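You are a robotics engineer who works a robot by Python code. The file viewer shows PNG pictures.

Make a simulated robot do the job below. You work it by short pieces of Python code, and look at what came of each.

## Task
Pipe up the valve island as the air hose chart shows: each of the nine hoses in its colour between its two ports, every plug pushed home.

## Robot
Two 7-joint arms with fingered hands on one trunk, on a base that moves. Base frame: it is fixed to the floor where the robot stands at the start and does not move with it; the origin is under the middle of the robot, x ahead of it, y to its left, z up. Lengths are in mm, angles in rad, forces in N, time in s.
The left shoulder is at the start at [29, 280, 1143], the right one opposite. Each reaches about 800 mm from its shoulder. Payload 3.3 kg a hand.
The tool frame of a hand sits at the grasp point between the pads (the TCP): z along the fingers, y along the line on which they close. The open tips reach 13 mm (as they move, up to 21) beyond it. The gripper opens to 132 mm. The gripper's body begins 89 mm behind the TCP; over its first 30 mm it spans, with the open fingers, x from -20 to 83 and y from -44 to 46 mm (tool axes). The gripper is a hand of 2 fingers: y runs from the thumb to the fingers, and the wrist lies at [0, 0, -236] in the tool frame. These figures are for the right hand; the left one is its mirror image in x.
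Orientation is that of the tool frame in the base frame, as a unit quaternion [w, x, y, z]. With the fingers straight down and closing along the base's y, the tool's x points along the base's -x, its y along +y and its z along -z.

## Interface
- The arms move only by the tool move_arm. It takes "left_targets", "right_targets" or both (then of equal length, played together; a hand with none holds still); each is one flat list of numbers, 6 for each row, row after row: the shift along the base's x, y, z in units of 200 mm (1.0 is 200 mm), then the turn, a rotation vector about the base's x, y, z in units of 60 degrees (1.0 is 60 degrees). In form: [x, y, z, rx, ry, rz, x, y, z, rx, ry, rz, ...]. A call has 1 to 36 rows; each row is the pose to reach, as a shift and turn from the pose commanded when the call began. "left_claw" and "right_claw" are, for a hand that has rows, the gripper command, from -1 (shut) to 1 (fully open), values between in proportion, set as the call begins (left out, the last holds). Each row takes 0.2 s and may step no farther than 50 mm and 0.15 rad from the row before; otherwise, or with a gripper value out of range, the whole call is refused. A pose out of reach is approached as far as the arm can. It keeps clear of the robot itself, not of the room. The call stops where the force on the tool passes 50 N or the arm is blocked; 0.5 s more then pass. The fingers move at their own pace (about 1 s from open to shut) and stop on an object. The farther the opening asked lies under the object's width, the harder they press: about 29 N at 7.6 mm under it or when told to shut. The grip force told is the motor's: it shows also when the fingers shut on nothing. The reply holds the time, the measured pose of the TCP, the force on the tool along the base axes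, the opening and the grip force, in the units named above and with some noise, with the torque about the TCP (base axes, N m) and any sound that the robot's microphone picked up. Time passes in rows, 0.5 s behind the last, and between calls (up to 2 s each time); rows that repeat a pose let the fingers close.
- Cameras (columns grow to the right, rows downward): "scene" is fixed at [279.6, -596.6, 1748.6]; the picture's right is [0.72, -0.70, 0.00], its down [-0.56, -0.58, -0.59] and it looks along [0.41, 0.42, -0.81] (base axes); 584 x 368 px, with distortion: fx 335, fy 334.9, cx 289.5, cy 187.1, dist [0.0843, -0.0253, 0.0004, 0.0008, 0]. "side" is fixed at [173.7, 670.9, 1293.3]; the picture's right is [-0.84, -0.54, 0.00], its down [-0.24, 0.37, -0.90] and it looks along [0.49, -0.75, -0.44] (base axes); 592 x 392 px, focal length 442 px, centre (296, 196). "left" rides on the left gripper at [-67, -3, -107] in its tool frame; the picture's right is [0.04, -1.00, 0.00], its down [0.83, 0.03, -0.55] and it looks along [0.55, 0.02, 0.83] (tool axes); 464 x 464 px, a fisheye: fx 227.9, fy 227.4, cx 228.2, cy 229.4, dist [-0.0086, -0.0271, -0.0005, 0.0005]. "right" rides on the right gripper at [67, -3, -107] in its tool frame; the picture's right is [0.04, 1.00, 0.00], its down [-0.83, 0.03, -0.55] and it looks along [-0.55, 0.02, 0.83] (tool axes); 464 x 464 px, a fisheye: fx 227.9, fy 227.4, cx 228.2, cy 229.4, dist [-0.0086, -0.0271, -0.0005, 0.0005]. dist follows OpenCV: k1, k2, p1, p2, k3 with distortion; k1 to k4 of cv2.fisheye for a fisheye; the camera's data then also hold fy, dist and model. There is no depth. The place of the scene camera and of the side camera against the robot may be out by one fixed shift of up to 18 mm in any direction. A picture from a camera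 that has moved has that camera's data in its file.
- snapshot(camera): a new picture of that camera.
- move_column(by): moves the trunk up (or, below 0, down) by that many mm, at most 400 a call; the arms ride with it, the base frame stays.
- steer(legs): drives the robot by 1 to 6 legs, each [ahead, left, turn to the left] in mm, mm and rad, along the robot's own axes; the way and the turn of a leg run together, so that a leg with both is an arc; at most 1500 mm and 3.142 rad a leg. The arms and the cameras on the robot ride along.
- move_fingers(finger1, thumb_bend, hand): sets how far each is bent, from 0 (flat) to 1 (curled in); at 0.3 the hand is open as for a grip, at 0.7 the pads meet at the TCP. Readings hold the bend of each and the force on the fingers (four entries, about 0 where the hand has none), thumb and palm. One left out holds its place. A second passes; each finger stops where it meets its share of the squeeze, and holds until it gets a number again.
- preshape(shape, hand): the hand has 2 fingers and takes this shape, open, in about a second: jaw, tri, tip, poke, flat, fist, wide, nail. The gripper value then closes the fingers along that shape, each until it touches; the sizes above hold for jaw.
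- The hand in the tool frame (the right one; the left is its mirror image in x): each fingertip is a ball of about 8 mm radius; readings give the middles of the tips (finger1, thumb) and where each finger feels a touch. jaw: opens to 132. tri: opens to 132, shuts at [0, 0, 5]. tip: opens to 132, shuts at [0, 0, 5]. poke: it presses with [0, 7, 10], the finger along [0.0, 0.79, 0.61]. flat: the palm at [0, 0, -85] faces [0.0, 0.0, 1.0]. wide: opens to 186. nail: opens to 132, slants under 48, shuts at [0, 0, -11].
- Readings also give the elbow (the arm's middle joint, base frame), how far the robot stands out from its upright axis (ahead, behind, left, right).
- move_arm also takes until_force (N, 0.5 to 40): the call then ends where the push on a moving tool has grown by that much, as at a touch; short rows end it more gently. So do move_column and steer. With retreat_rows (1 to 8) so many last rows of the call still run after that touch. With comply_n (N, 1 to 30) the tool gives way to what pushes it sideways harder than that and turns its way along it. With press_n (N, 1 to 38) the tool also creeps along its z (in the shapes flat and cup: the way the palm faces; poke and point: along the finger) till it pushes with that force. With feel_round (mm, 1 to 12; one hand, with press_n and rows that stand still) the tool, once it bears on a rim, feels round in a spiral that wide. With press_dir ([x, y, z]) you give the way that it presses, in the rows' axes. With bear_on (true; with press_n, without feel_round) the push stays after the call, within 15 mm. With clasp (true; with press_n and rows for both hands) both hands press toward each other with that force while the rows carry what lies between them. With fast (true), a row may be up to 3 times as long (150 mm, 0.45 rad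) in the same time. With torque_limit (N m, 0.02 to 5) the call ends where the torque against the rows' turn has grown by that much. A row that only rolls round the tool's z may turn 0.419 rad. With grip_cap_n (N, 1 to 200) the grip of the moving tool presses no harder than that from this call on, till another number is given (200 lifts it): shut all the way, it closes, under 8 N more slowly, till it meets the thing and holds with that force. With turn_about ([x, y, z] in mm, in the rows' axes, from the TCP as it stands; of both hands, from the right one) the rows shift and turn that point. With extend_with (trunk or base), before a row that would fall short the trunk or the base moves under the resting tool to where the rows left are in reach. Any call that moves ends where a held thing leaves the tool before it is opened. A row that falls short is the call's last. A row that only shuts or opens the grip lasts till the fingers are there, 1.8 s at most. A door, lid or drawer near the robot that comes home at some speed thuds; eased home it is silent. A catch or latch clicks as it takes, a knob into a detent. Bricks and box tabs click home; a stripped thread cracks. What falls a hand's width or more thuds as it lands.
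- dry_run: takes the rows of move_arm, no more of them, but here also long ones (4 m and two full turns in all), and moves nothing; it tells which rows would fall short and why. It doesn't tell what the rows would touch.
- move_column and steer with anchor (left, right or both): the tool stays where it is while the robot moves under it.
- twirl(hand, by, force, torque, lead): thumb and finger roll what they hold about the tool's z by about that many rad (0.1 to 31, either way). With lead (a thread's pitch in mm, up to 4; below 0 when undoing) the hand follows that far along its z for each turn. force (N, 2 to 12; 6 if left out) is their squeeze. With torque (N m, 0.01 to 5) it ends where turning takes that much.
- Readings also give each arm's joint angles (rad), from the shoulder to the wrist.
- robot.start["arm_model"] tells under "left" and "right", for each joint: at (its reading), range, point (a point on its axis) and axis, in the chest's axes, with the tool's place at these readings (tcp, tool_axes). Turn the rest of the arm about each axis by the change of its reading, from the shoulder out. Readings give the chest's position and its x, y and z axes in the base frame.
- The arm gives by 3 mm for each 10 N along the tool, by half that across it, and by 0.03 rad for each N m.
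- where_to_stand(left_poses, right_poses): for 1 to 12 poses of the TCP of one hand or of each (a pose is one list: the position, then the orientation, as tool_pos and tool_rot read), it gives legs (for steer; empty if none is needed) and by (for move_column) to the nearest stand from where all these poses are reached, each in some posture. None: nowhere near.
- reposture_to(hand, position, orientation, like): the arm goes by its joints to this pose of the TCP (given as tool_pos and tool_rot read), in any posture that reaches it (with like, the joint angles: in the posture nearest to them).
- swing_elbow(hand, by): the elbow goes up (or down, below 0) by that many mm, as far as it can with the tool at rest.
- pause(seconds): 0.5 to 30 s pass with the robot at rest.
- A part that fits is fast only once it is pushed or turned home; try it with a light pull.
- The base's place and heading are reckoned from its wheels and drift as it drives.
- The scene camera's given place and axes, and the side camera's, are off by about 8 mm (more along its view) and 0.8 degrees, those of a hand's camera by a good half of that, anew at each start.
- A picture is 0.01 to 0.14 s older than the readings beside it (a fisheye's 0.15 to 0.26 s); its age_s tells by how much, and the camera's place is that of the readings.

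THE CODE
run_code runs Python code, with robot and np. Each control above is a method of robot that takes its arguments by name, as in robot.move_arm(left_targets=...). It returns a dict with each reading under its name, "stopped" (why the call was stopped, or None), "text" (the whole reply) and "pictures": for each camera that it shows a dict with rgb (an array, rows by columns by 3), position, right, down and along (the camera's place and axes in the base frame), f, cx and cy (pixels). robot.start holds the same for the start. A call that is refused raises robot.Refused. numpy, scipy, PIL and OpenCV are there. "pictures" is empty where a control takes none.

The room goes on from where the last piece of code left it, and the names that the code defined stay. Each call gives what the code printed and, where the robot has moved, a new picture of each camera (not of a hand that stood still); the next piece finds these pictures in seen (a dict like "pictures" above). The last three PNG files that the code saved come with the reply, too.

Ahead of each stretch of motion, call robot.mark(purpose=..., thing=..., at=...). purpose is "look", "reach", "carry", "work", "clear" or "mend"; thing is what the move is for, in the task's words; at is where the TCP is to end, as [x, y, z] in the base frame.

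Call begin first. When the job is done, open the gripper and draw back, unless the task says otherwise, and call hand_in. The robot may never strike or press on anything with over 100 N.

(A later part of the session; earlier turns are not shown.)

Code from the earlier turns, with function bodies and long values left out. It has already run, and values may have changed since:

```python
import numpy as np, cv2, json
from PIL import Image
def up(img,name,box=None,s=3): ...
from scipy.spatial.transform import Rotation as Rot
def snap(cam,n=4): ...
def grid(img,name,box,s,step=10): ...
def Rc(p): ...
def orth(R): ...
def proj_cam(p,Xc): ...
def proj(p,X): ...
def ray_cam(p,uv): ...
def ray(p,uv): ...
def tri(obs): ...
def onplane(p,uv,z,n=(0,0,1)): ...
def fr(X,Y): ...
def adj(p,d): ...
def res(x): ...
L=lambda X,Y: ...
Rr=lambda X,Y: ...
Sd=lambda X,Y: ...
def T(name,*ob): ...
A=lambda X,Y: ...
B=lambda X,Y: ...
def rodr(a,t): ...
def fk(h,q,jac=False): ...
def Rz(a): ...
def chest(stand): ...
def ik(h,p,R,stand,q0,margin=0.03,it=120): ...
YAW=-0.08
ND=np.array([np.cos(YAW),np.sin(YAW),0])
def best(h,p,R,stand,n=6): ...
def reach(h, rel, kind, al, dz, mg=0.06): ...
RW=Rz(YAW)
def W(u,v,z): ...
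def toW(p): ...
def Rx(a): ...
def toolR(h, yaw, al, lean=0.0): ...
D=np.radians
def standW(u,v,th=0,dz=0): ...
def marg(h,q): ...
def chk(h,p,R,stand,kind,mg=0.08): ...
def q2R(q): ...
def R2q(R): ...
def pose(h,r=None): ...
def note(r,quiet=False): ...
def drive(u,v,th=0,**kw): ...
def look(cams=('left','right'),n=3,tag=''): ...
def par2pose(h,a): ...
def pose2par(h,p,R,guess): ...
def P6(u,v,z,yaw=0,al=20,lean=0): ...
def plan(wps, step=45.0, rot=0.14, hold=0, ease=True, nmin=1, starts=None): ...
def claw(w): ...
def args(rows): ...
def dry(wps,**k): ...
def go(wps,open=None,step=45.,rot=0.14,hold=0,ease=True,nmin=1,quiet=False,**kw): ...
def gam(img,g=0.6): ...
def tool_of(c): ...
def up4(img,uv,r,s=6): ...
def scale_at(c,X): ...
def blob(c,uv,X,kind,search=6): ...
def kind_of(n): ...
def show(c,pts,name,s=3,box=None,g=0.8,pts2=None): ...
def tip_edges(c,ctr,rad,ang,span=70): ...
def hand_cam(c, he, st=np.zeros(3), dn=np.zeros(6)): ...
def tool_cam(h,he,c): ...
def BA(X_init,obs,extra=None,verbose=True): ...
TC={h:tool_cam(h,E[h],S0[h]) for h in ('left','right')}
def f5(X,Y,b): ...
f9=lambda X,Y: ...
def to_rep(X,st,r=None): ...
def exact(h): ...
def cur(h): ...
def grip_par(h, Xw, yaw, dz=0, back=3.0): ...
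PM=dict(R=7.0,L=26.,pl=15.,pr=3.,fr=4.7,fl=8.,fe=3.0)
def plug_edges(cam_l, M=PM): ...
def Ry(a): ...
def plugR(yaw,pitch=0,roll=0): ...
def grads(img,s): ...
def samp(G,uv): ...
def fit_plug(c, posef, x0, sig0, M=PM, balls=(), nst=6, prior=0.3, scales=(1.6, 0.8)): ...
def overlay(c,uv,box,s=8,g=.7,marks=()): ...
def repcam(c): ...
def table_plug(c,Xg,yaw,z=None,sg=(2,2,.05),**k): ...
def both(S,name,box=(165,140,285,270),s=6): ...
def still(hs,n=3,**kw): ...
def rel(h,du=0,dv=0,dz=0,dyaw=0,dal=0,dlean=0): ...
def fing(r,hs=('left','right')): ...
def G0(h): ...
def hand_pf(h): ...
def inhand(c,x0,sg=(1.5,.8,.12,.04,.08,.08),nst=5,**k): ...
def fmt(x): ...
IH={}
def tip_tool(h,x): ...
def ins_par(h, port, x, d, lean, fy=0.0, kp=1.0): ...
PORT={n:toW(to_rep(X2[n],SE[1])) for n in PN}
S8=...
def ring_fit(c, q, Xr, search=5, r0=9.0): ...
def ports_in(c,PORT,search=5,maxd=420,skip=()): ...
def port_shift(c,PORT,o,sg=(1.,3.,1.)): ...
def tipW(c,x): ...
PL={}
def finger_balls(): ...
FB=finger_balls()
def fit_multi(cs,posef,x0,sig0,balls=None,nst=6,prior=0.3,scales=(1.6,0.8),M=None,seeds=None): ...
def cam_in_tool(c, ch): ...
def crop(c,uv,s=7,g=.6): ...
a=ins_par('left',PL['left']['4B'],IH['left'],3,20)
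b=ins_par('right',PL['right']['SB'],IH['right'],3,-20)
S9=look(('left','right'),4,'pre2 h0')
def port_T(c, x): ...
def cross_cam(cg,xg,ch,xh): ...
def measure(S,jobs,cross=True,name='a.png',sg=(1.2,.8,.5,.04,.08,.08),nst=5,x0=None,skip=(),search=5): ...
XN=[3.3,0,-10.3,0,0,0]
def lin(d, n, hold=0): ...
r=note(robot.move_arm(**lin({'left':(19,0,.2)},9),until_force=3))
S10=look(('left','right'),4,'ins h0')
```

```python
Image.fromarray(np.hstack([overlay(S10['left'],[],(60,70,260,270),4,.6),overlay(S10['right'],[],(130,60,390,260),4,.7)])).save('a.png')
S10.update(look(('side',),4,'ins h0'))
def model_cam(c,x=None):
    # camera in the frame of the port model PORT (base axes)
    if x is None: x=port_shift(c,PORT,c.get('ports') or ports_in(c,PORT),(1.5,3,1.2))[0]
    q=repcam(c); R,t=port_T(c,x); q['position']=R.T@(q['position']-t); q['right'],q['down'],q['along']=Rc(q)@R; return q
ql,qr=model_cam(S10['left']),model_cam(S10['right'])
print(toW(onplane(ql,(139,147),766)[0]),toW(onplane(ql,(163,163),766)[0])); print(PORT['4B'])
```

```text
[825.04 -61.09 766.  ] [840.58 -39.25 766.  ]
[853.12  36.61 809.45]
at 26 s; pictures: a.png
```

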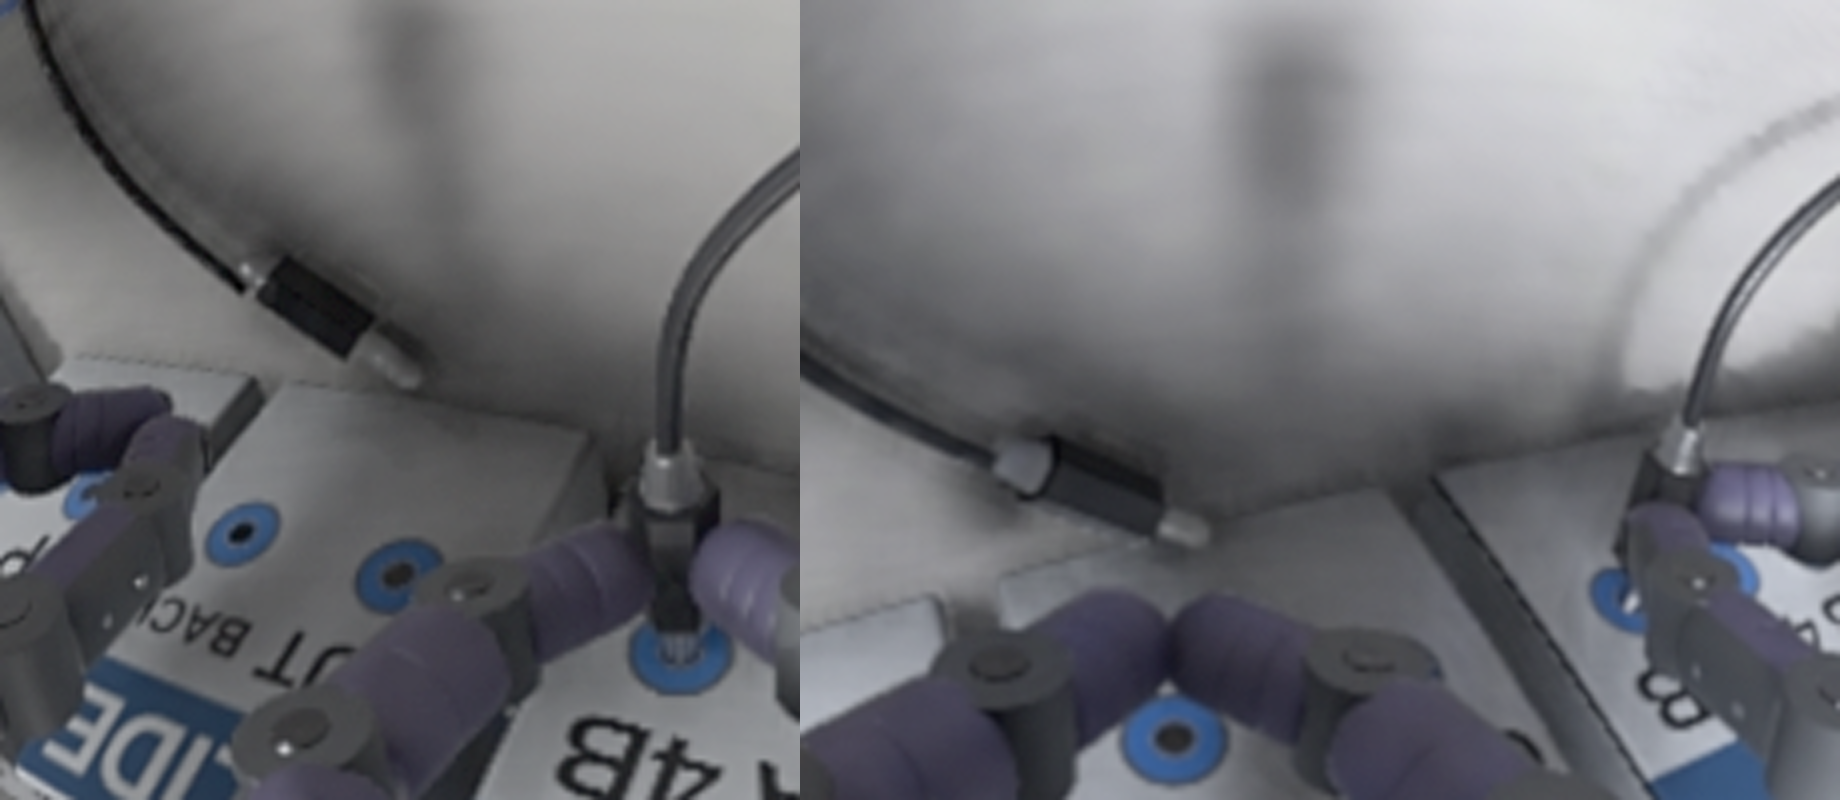

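```python
pf=lambda x:(W(*x[:3]),plugR(YAW+x[3],x[4],x[5]))
x,f,uvs,out=fit_multi([ql,qr],pf,[825,-61,766,D(55),0,0],(2,2,2,.08,.03,.05),None,nst=8); print(fmt(x),f,[(round(k[0]),fmt(k[1]).tolist()) for k in out[1:4]])
Image.fromarray(np.hstack([overlay(c,uv,(int(uv[:,0].mean())-45,int(uv[:,1].mean())-35,int(uv[:,0].mean())+45,int(uv[:,1].mean())+35),9,.6) for c,uv in zip([ql,qr],uvs)])).save('a.png')
FALL=x
for u in ((1003,577),(1385,487),(1437,478)): print('block foot',toW(onplane(qr,(130+(u[0]-932+132)/4-.5,60+u[1]/4-.5),853.,ND)[0]))
for u in ((283,381),(588,433)): print('block foot',toW(onplane(ql,(60+u[0]/4-.5,70+u[1]/4-.5),853.,ND)[0]))
```

```text
[830.8 -69.4 758.4  50.2  -0.1   2.1] -61.574094955547736 [(-60, [823.6, -60.9, 765.6, 45.2, -0.9, -1.3]), (-59, [823.6, -60.8, 765.5, 45.4, -0.6, -0.2]), (-59, [823.5, -60.7, 765.6, 45.1, -0.8, 2.4])]
block foot [853.   -83.75 762.2 ]
block foot [853.     0.66 763.27]
block foot [853.    13.78 763.97]
block foot [853.   -86.07 762.13]
block foot [853.    -0.34 762.27]
at 26 s; pictures: a.png
```

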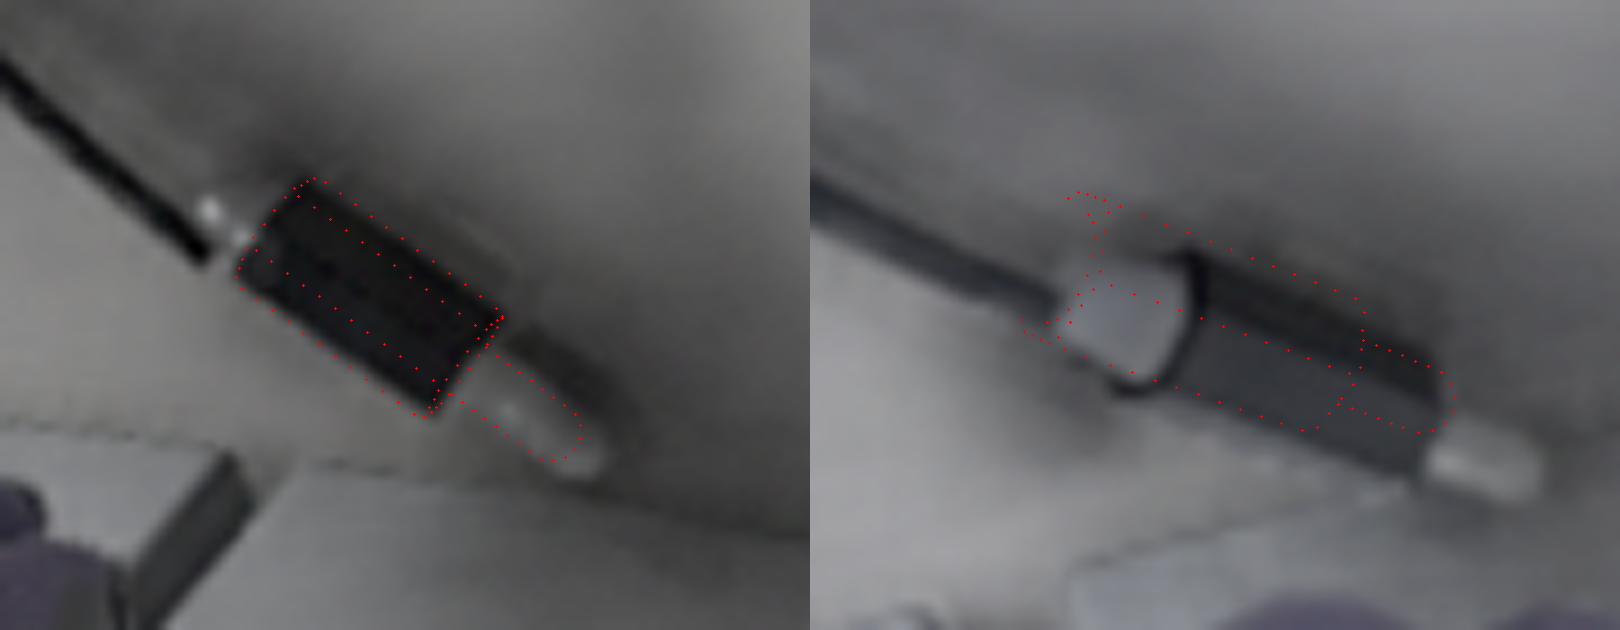

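```python
for M in (dict(PM),dict(PM,pl=16.),dict(PM,pl=17.),dict(PM,pl=16.,L=25.),dict(PM,pl=16.,R=6.7),dict(PM,pl=16,R=7.3)):
    x,f,uvs,out=fit_multi([ql,qr],pf,[823.6,-60.9,765.6,D(45),0,0],(.7,.7,.7,.03,.02,.03),None,nst=2,M=M); print(M,fmt(x),round(f,1))
x,f,uvs,out=fit_multi([ql,qr],pf,[823.6,-60.9,765.6,D(45),0,0],(.7,.7,.7,.03,.02,.03),None,nst=2,M=dict(PM,pl=16.)); FALL=x
Image.fromarray(np.hstack([overlay(c,uv,(int(uv[:,0].mean())-45,int(uv[:,1].mean())-35,int(uv[:,0].mean())+45,int(uv[:,1].mean())+35),9,.6) for c,uv in zip([ql,qr],uvs)])).save('a.png')
grid(gam(S10['side']['rgb'],.8),'b.png',(140,110,380,310),5,20)
```

```text
{'R': 7.0, 'L': 26.0, 'pl': 15.0, 'pr': 3.0, 'fr': 4.7, 'fl': 8.0, 'fe': 3.0} [823.6 -60.8 765.5  45.2  -0.8   0.7] -60.7
{'R': 7.0, 'L': 26.0, 'pl': 16.0, 'pr': 3.0, 'fr': 4.7, 'fl': 8.0, 'fe': 3.0} [823.6 -61.  765.4  45.   -1.2  -0.4] -63.5
{'R': 7.0, 'L': 26.0, 'pl': 17.0, 'pr': 3.0, 'fr': 4.7, 'fl': 8.0, 'fe': 3.0} [823.5 -61.  765.4  44.8  -1.    0.7] -64.7
{'R': 7.0, 'L': 25.0, 'pl': 16.0, 'pr': 3.0, 'fr': 4.7, 'fl': 8.0, 'fe': 3.0} [823.6 -60.6 765.7  44.8  -1.1   0.6] -63.5
{'R': 6.7, 'L': 26.0, 'pl': 16.0, 'pr': 3.0, 'fr': 4.7, 'fl': 8.0, 'fe': 3.0} [823.7 -61.1 765.6  44.6  -1.2   0.5] -69.5
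{'R': 7.3, 'L': 26.0, 'pl': 16, 'pr': 3.0, 'fr': 4.7, 'fl': 8.0, 'fe': 3.0} [823.6 -60.9 765.2  44.7  -1.    1.1] -59.5
at 26 s; pictures: a.png, b.png
```

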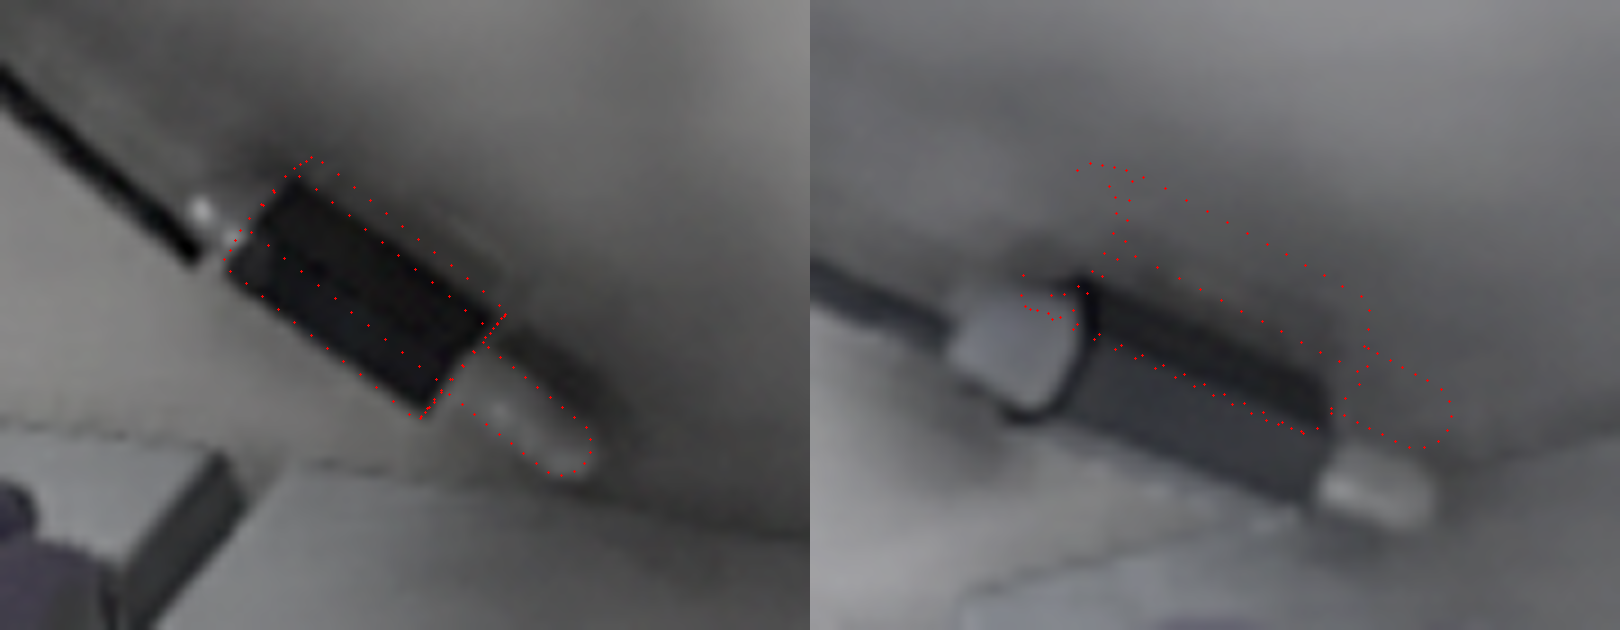

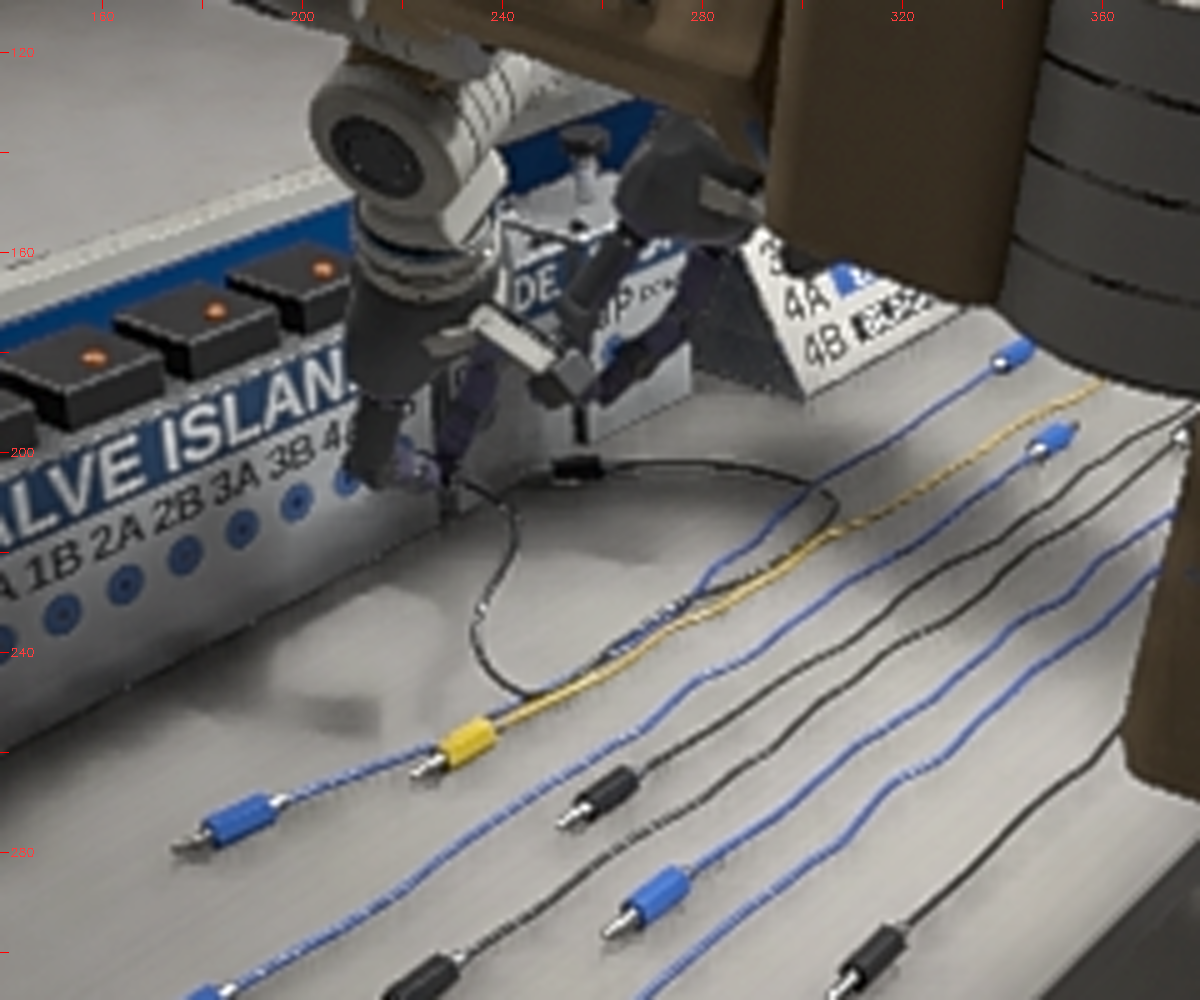

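```python
c0=cur('left'); print(fmt(c0))
w1=c0+[-12,0,-1,0,0,0]; w2=P6(790,45,779.5,0,20,0)
robot.mark(purpose='mend',thing='black hose plug for 4B, set down to grip anew',at=W(*w2[:3]).round().tolist())
r=go({'left':[w1,w2]},step=16,rot=.12); fing(r)
S11=look(('left','right','side'),3,'setdown'); 
Image.fromarray(np.hstack([overlay(S11['left'],[],(60,100,320,300),3,.6),overlay(S11['right'],[],(130,60,390,260),3,.7)])).save('a.png')
```

```text
[824.1  40.  819.2   0.3  21.5  19.8]
t 28.0 stopped: None base [282.5, -14.3, -0.08] chest z 1142.3
  left W [789.2  44.6 779.5] F [-0.4 -0.5  0.7] T [0.02, 0.0, 0.0] open 6.2 gf 4.8 q [ 1.71 -0.21 -2.15  1.13 -0.99 -0.02  1.41]
  right W [815.4 -68.2 820.1] F [-0.8 -0.9  0.1] T [0.0, 0.0, -0.01] open 0.0 gf 29.2 q [ 1.8   0.2  -2.13  1.43 -0.66 -0.    1.4 ]
  >> ["left joints allow a turn about the tool's z of: [1.047, -2.967]"]
  left ff [2.8, 0.1, 0.0, 0.1, 2.8, 0.0] tips [[-0.2, 10.3, 5.1], [0.1, -11.3, 3.9]] touch [[-1.4, 4.2, 8.2], [-0.5, -5.1, 9.1]] meanF None
  right ff [0.0, 0.1, 0.0, 0.0, 0.1, 0.1] tips [[-0.5, 5.0, 5.3], [-0.1, -4.5, 4.3]] touch None meanF None
at 29 s; pictures: scene, right, left, side, a.png
```

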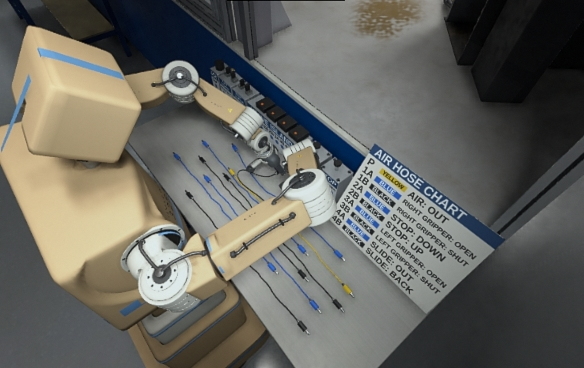

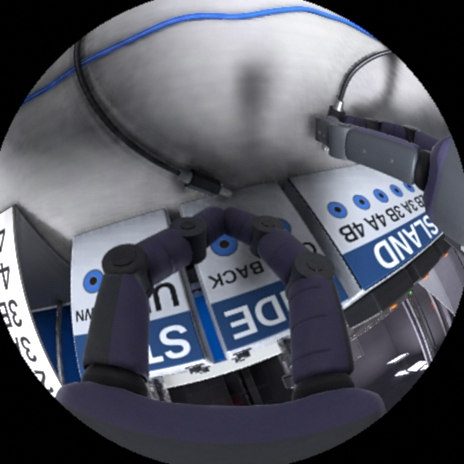

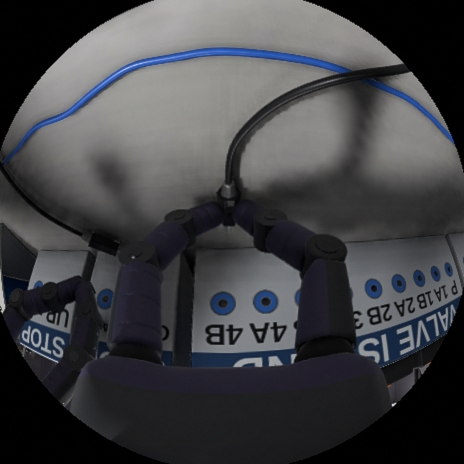

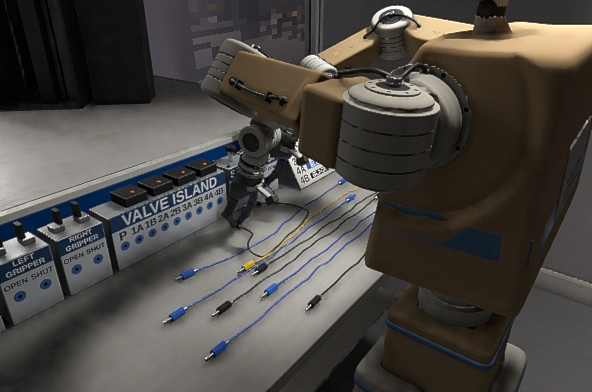

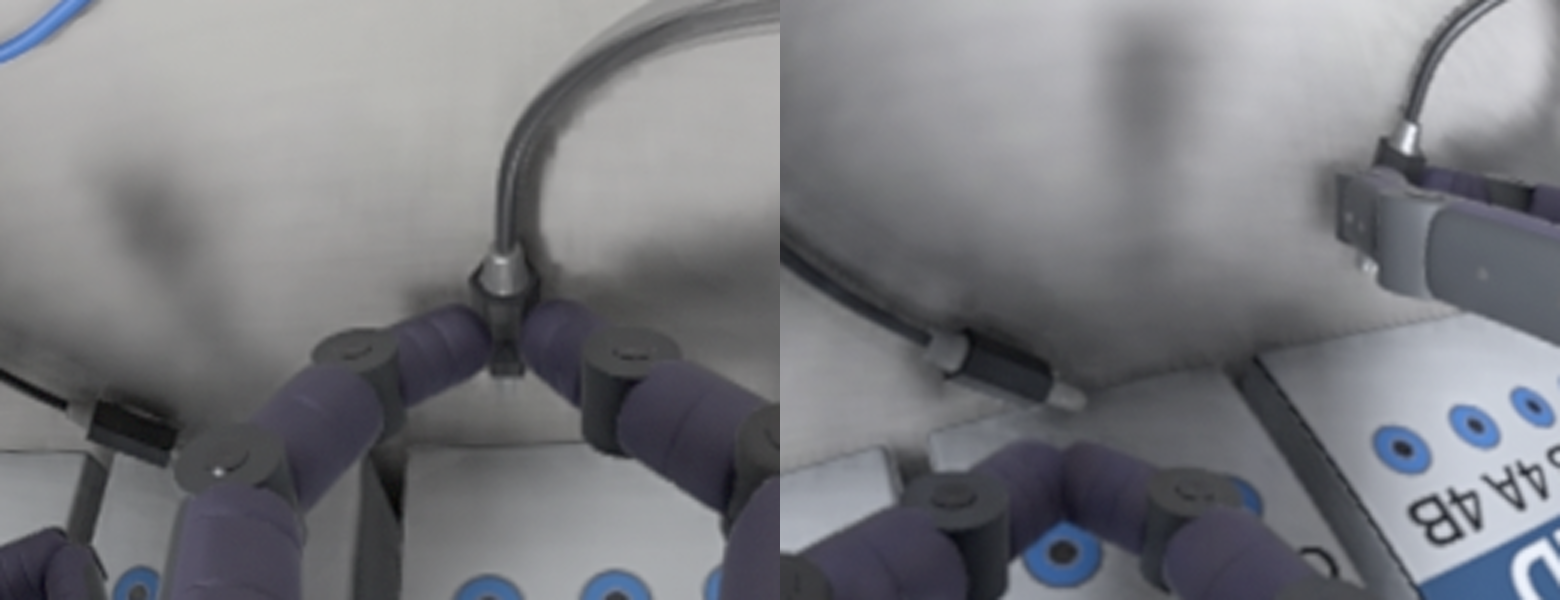

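```python
wp={'left':[rel('left',-3,0,12),P6(778,55,822,0,10,0)],'right':[rel('right',-8,-15,10),P6(785,-135,850,15,10,0)]}
robot.mark(purpose='mend',thing='black hose plugs, change to the nail grip',at=W(778,55,822).round().tolist())
r=note(robot.move_arm(left_targets=[0.]*6,left_claw=claw(22)),True)
r=go(wp,step=25,open={'right':60})
r=note(robot.preshape(shape='nail',hand='left'),True); r=note(robot.preshape(shape='nail',hand='right')); fing(r)
S12=look(('left','right','side'),3,'nail open')
```

```text
t 32.6 stopped: None base [282.5, -14.4, -0.08] chest z 1142.3
  left W [778.1  55.7 821.1] F [-0.2  0.4  0.2] T [0.03, 0.0, 0.01] open 22.9 gf 0.1 q [ 1.8  -0.21 -2.11  1.   -1.11  0.29  1.27]
  right W [ 785.1 -134.9  847.6] F [0.7 0.8 0.3] T [-0.03, -0.01, 0.0] open 58.8 gf 0.2 q [ 1.98  0.11 -2.26  1.38 -0.9   0.32  1.06]
  >> ["left joints allow a turn about the tool's z of: [1.571, -2.094]", "right joints allow a turn about the tool's z of: [2.269, -4.189]"]
t 34.4 stopped: None base [282.5, -14.4, -0.08] chest z 1142.3
  left W [778.1  55.7 821.1] F [ 0.4 -1.   0.1] T [0.02, 0.02, -0.01] open 131.6 gf 0.1 q [ 1.8  -0.21 -2.11  1.   -1.11  0.29  1.27]
  right W [ 785.  -135.3  847.2] F [ 0.4 -0.2 -0.7] T [0.01, 0.01, 0.0] open 125.5 gf 0.1 q [ 1.98  0.11 -2.26  1.39 -0.9   0.32  1.06]
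  left ff [0.0, 0.1, 0.0, 0.0, 0.1, 0.0] tips [[-0.5, 73.1, 6.0], [-0.6, -73.6, 4.2]] touch None meanF None
  right ff [0.0, 0.0, 0.0, 0.0, 0.0, 0.1] tips [[0.7, 73.6, 6.0], [0.2, -73.7, 5.0]] touch None meanF None
at 34 s; pictures: scene, right, left, side
```

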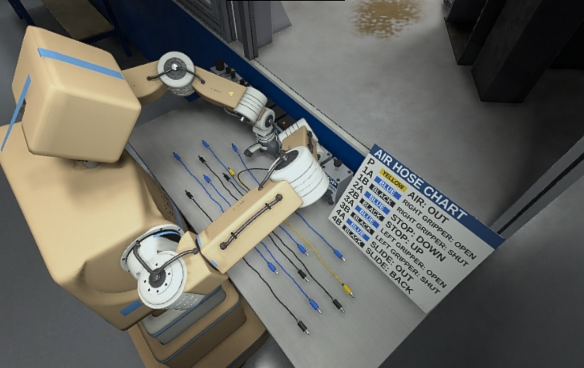

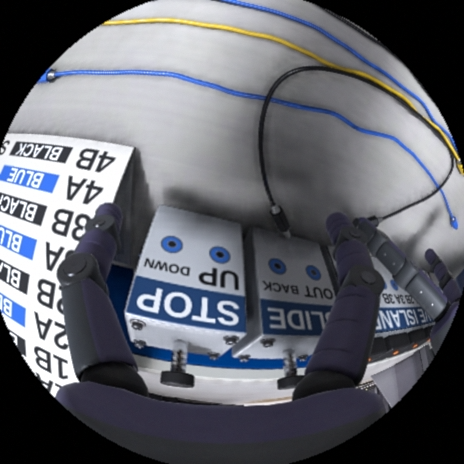

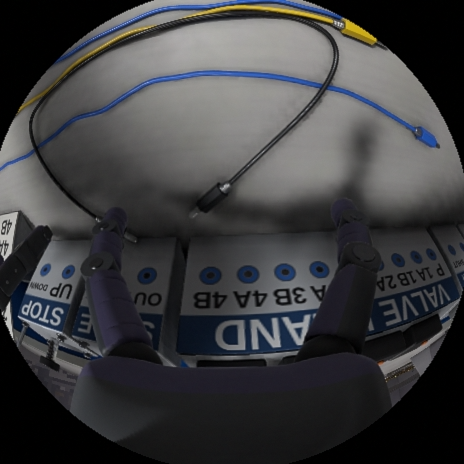

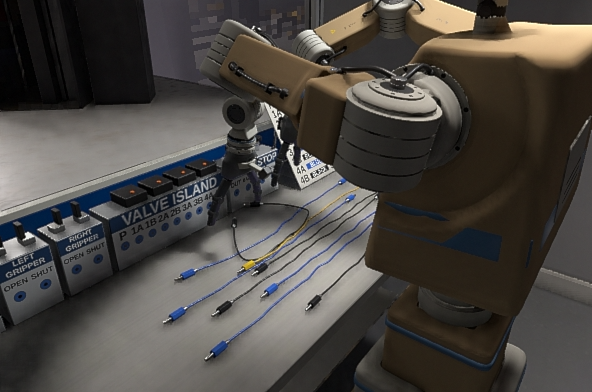

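```python
ZP=766.; PM.update(pl=16.,R=6.9)
def find_plug(c,ctr,tip,z=None,sg=(1.5,1.5,.06),nst=5):
    z=z or ZP; q=repcam(c); a=toW(onplane(q,ctr,z)[0]); b=toW(onplane(q,tip,z)[0]); yaw=np.arctan2(*(b-a)[1::-1])
    return refit_plug(c,[a[0],a[1],yaw],z,sg,nst)
def refit_plug(c,x0,z=None,sg=(1.5,1.5,.06),nst=5):
    z=z or ZP; q=repcam(c); pf=lambda x:(W(x[0],x[1],z),plugR(YAW+x[2]))
    x,f,uvs,out=fit_multi([q],pf,x0,sg,None,nst=nst); m=np.clip(uvs[0].mean(0).astype(int),41,420)
    print(c['cam'],'plug',x[:2].round(1),np.degrees(x[2]).round(1),round(f),[round(o[0]) for o in out[1:]],'from',np.round(x0[:2],1),np.degrees(x0[2]).round(1))
    return x,overlay(c,uvs[0],(m[0]-40,m[1]-40,m[0]+40,m[1]+40),6,.6)
xl,i1=find_plug(S12['left'],(213,198),(191,217)); xr,i2=find_plug(S12['right'],(281,222),(290,237))
Image.fromarray(np.hstack([i1,i2])).save('a.png')
```

```text
left plug [803.1  41.7] -48.8 -65 [-65, -65, -65, -65] from [803.4  42.5] -47.8
right plug [829.3 -64.3] 47.1 -42 [-42, -42, -42, -42] from [833.1 -60.5] 50.1
at 34 s; pictures: a.png
```

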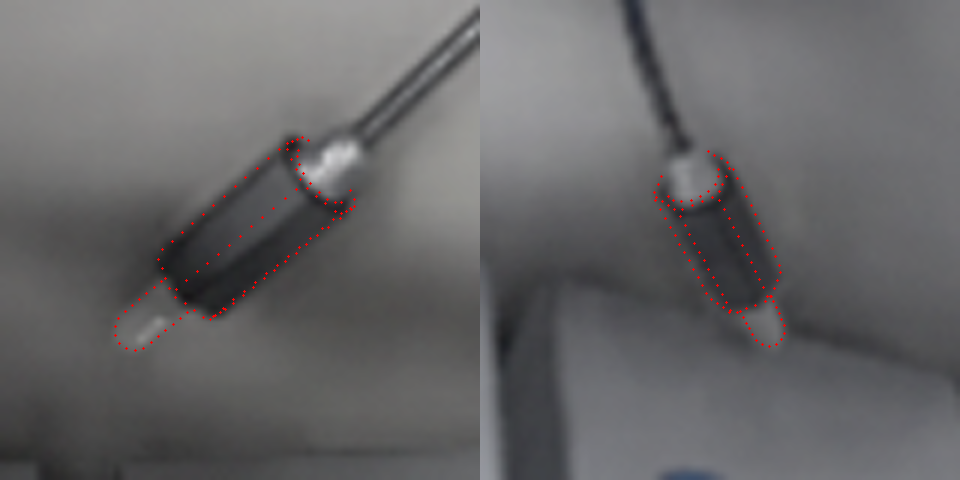

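```python
wp={'left':[P6(790,54,800,-45,15,0)],'right':[P6(775,-115,835,25,15,0)]}
r=dry(wp,step=15,rot=.12)
if 'short' not in r['text']:
    robot.mark(purpose='mend',thing='black hose plug for 4B',at=W(790,54,800).round().tolist())
    r=go(wp,step=15,rot=.12,open={'left':24,'right':24}); fing(r); print(r['left_bend'])
    S13=look(('left','right','side'),3,'nail 24')
    Image.fromarray(np.hstack([overlay(S13['left'],[],(70,140,390,380),3,.6),overlay(S13['right'],[],(70,140,390,380),3,.7)])).save('a.png')
    grid(gam(S13['side']['rgb'],.6),'b.png',(190,150,290,250),9,20)
```

```text
8 rows: every row is in reach
left fingertips at the last pose, as now bent (base frame): [[737.0, -58.0, 793.0], [849.0, 38.0, 794.0]]
right fingertips at the last pose, as now bent (base frame): [[740.0, -107.0, 831.0], [792.0, -245.0, 831.0]]
t 36.5 stopped: None base [282.5, -14.4, -0.08] chest z 1142.3
  left W [789.4  54.8 797.7] F [-0.1 -0.  -0.1] T [0.03, 0.01, -0.03] open 29.0 gf 8.0 q [ 1.8  -0.06 -2.22  1.18 -0.77  0.27  0.59]
  right W [ 776.1 -112.6  834.7] F [0.3 0.4 0.7] T [0.05, 0.0, 0.0] open 29.3 gf 9.1 q [ 1.97  0.14 -2.24  1.53 -0.81  0.15  0.99]
  >> ["left joints allow a turn about the tool's z of: [3.84, -3.142]", "right joints allow a turn about the tool's z of: [2.269, -4.189]"]
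  left ff [0.0, 0.1, 0.0, 0.0, 0.0, 0.0] tips [[-0.2, 20.1, -10.7], [-0.1, -23.9, -10.5]] touch None meanF None
  right ff [0.0, 0.0, 0.1, 0.0, 0.0, 0.0] tips [[0.2, 21.3, -11.1], [0.1, -23.5, -10.9]] touch None meanF None
[0.68, 0.5]
at 37 s; pictures: scene, right, left, side, a.png, b.png
```

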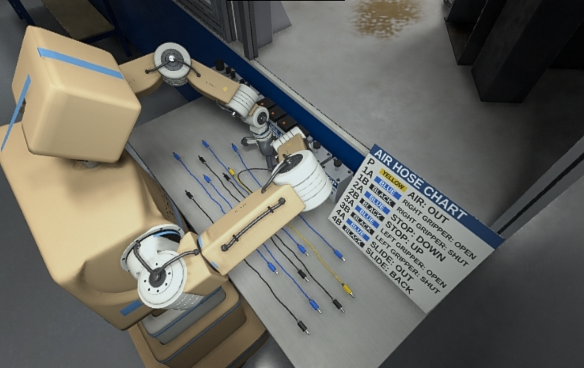

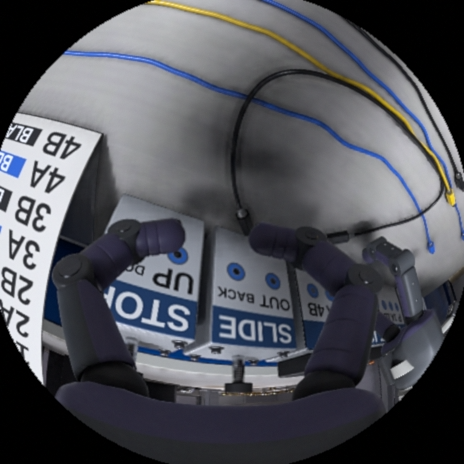

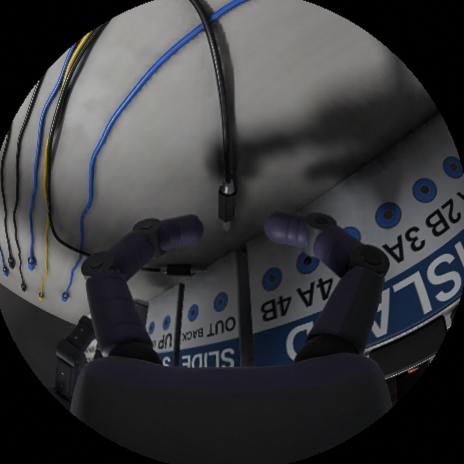

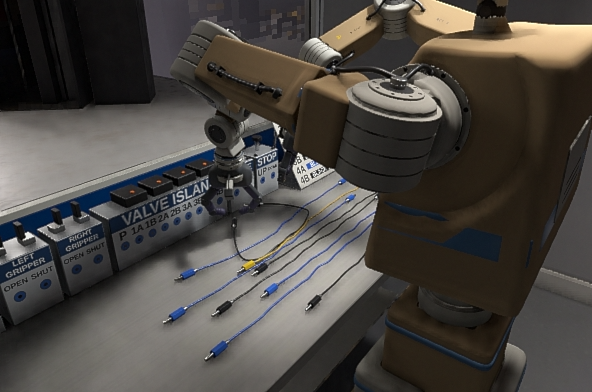

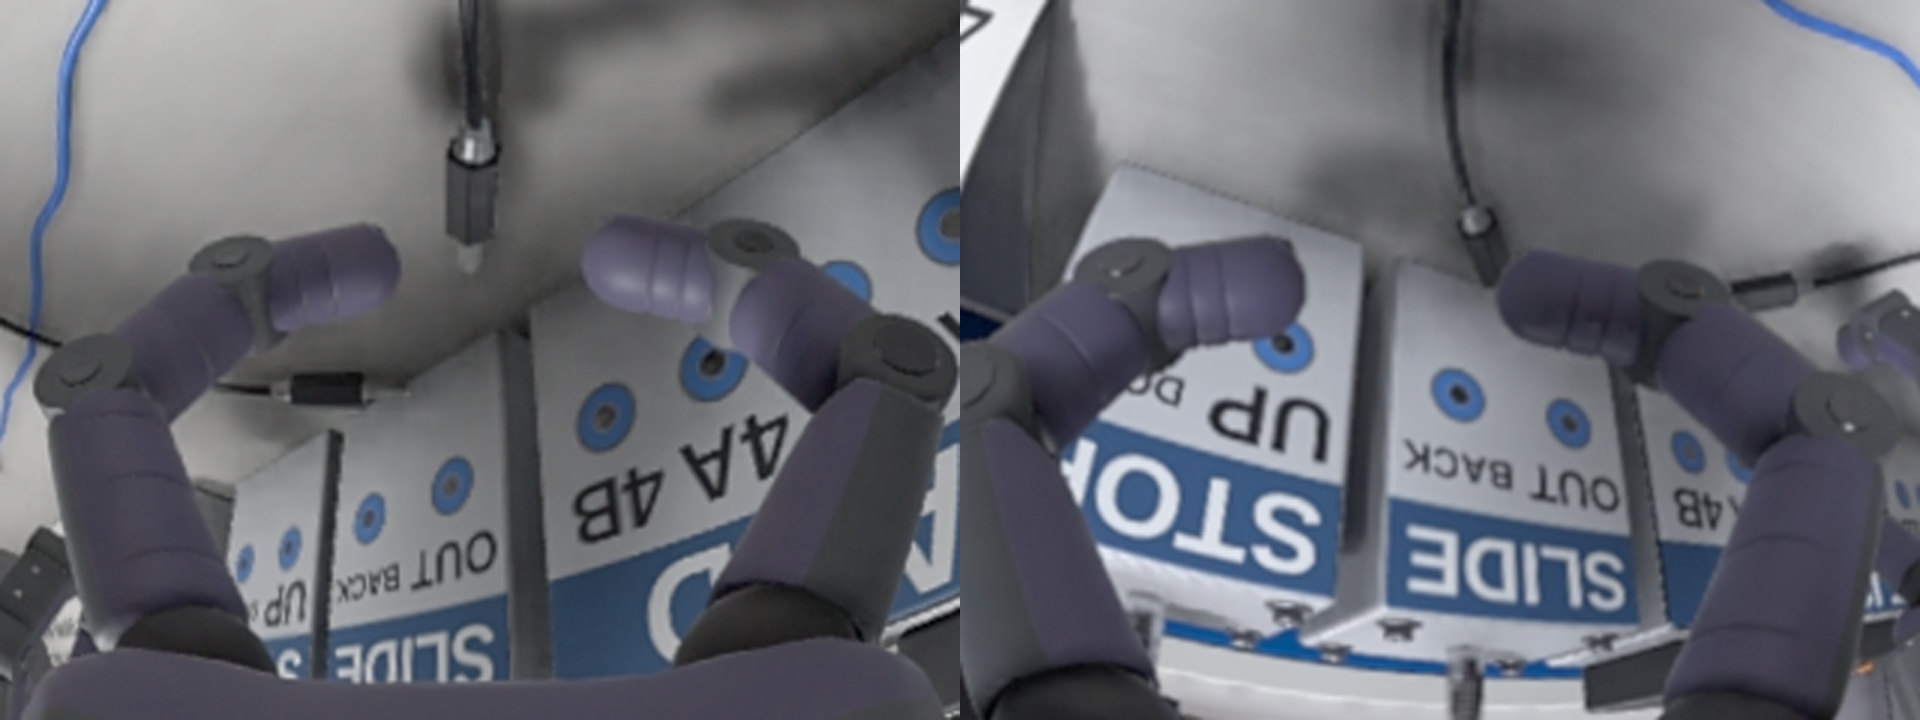

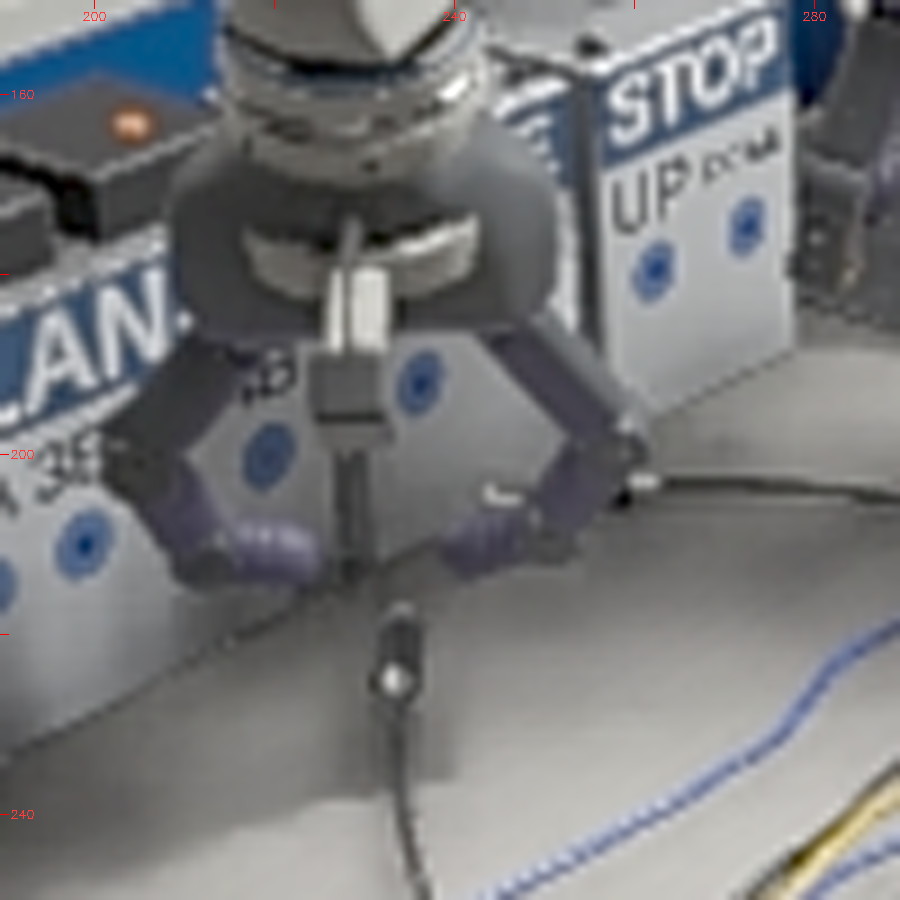

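```python
f3=lambda X,Y:(70+X/3-.5,140+Y/3-.5)
for h,pts in (('left',dict(f_d=(230,258),f_m=(78,370),f_mo=(35,385),th_d=(755,243),th_m=(903,355),th_mo=(956,368))),('right',dict(th_d=(1125-960,265),f_d=(1688-960,290),f_m=(1850-960,410)))):
    for n,u in pts.items(): print(h,n,onplane(TC[h],f3(*u),(1 if h=='right' else -1)*11,(1,0,0))[0].round(1))
print('nail corner',[onplane(TC['right'],f3(1291-960,240),xx,(1,0,0))[0].round(1) for xx in (5,6,7,8)])
print('nail corner',[onplane(TC['left'],f3(383,226),-xx,(1,0,0))[0].round(1) for xx in (5,6,7,8)])
xl,i1=refit_plug(S13['left'],xl)
o=ports_in(S13['left'],PORT); print(fmt(port_shift(S13['left'],PORT,o,(1.5,3,1.2))[0]),list(o))
Image.fromarray(i1).save('a.png')
Image.fromarray(np.hstack([overlay(S13['right'],[],(120,200,200,270),10,.6),overlay(S11['right'],[],(300,100,380,170),10,.7)])).save('b.png')
```

```text
left f_d [-11.   39.3 -22.5]
left f_m [-11.   55.4 -50.2]
left f_mo [-11.   61.8 -53.7]
left th_d [-11.  -45.6 -24. ]
left th_m [-11.  -58.5 -53.2]
left th_mo [-11.  -66.2 -57.1]
right th_d [ 11.  -43.8 -21.8]
right f_d [ 11.   40.3 -22.9]
right f_m [ 11.   56.4 -49.2]
nail corner [array([  5. , -21.4,  -3.5]), array([  6. , -21.1,  -5.1]), array([  7. , -20.7,  -6.7]), array([  8. , -20.3,  -8.3])]
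nail corner [array([-5. , 16.4, -4.2]), array([-6. , 16.1, -6. ]), array([-7. , 15.8, -7.7]), array([-8. , 15.5, -9.4])]
left plug [802.2  40.6] -48.5 -53 [-53, -53, -53, -53] from [803.1  41.7] -48.8
[-1.1 -0.1  0.1  0.3 -0.  -0.8] ['2B', '3A', '4A', '4B', 'SO', 'SB']
at 37 s; pictures: a.png, b.png
```

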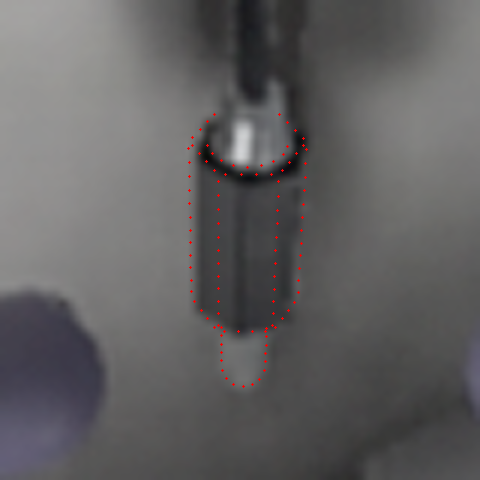

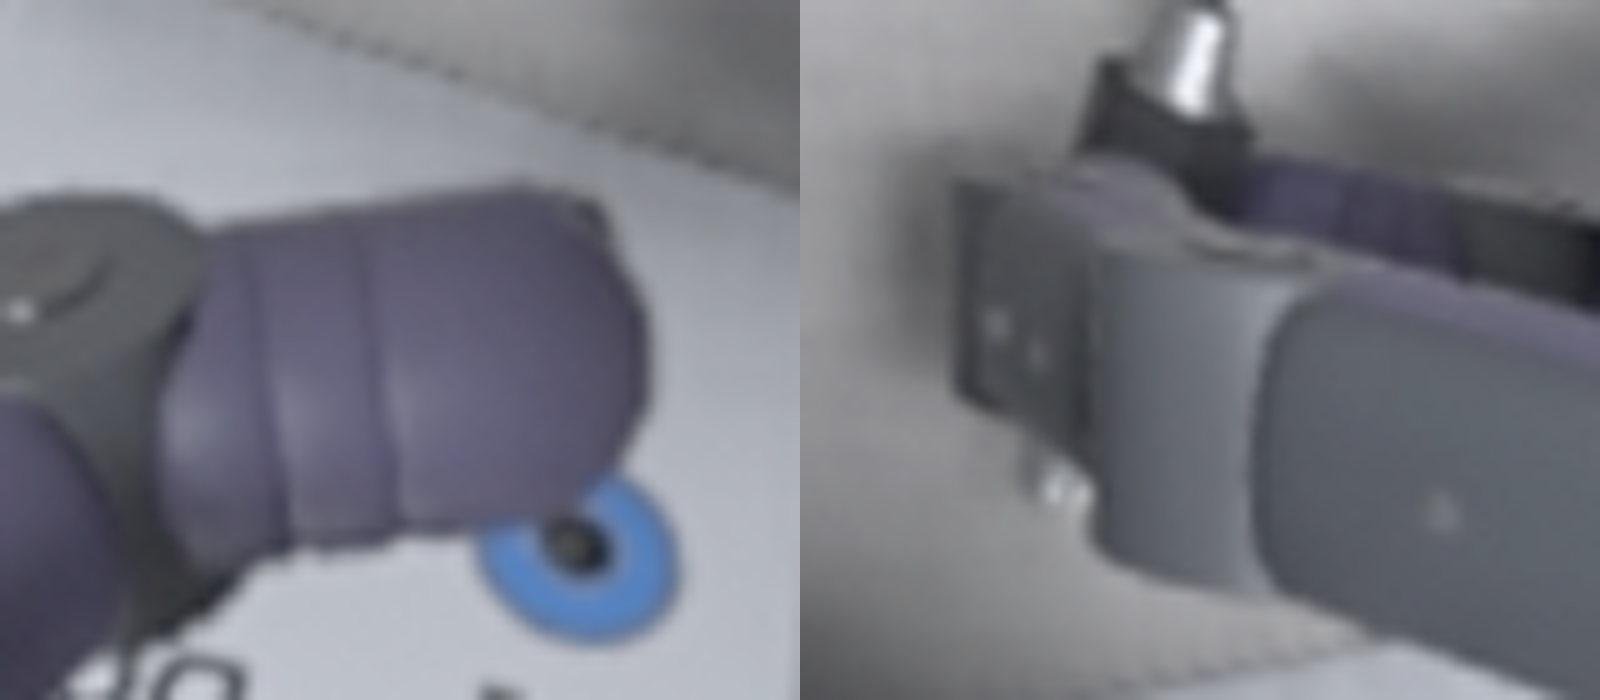

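```python
yw=D(-44); d=np.array([np.cos(yw),np.sin(yw)]); lf=np.array([-d[1],d[0]])
p=xl[:2]-0.5*d-1.2*lf
w1=P6(p[0]-2,p[1]+2,772,-44,15,0); w2=P6(p[0],p[1],757.5,-44,15,0)
robot.mark(purpose='mend',thing='black hose plug for 4B',at=W(p[0],p[1],761).round().tolist())
r=go({'left':[w1,w2]},step=6,until_force=2.5); fing(r,['left']); print(fmt(cur('left')))
S14=look(('left','right'),3,'nail down'); 
Image.fromarray(np.hstack([overlay(S14['left'],[],(130,160,330,300),5,.6),overlay(S14['right'],[],(300,190,440,330),5,.7)])).save('a.png')
```

```text
t 39.4 stopped: stopped in row 9 (left hand): the force on the tool changed by as much as was asked; the commanded pose now lies on the row's line, as far along as the tool got base [282.5, -14.4, -0.08] chest z 1143.8
  left W [803.6  39.6 759.1] F [-0.5 -0.   2.2] T [0.02, -0.06, 0.02] open 23.7 gf 0.1 q [ 1.64 -0.16 -2.21  0.92 -0.79  0.28  0.49]
  right W [ 775.8 -113.   834.2] F [-0.4 -0.   0.5] T [0.03, 0.0, -0.01] open 23.6 gf 0.0 q [ 1.95  0.15 -2.22  1.52 -0.83  0.14  0.97]
  >> ["left joints allow a turn about the tool's z of: [3.665, -4.014]", "stopped in row 9 (left hand): the force on the tool changed by as much as was asked; the commanded pose now lies on the row's line, as far along as the tool got"]
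  left ff [0.0, 0.0, 0.0, 0.0, 0.8, 0.1] tips [[-0.2, 20.1, -10.7], [-0.1, -20.9, -10.4]] touch [None, [-4.7, -15.3, -2.5]] meanF None
[801.5  39.9 758.3 -43.9  15.    0.1]
at 39 s; pictures: scene, right, left, side, a.png
```

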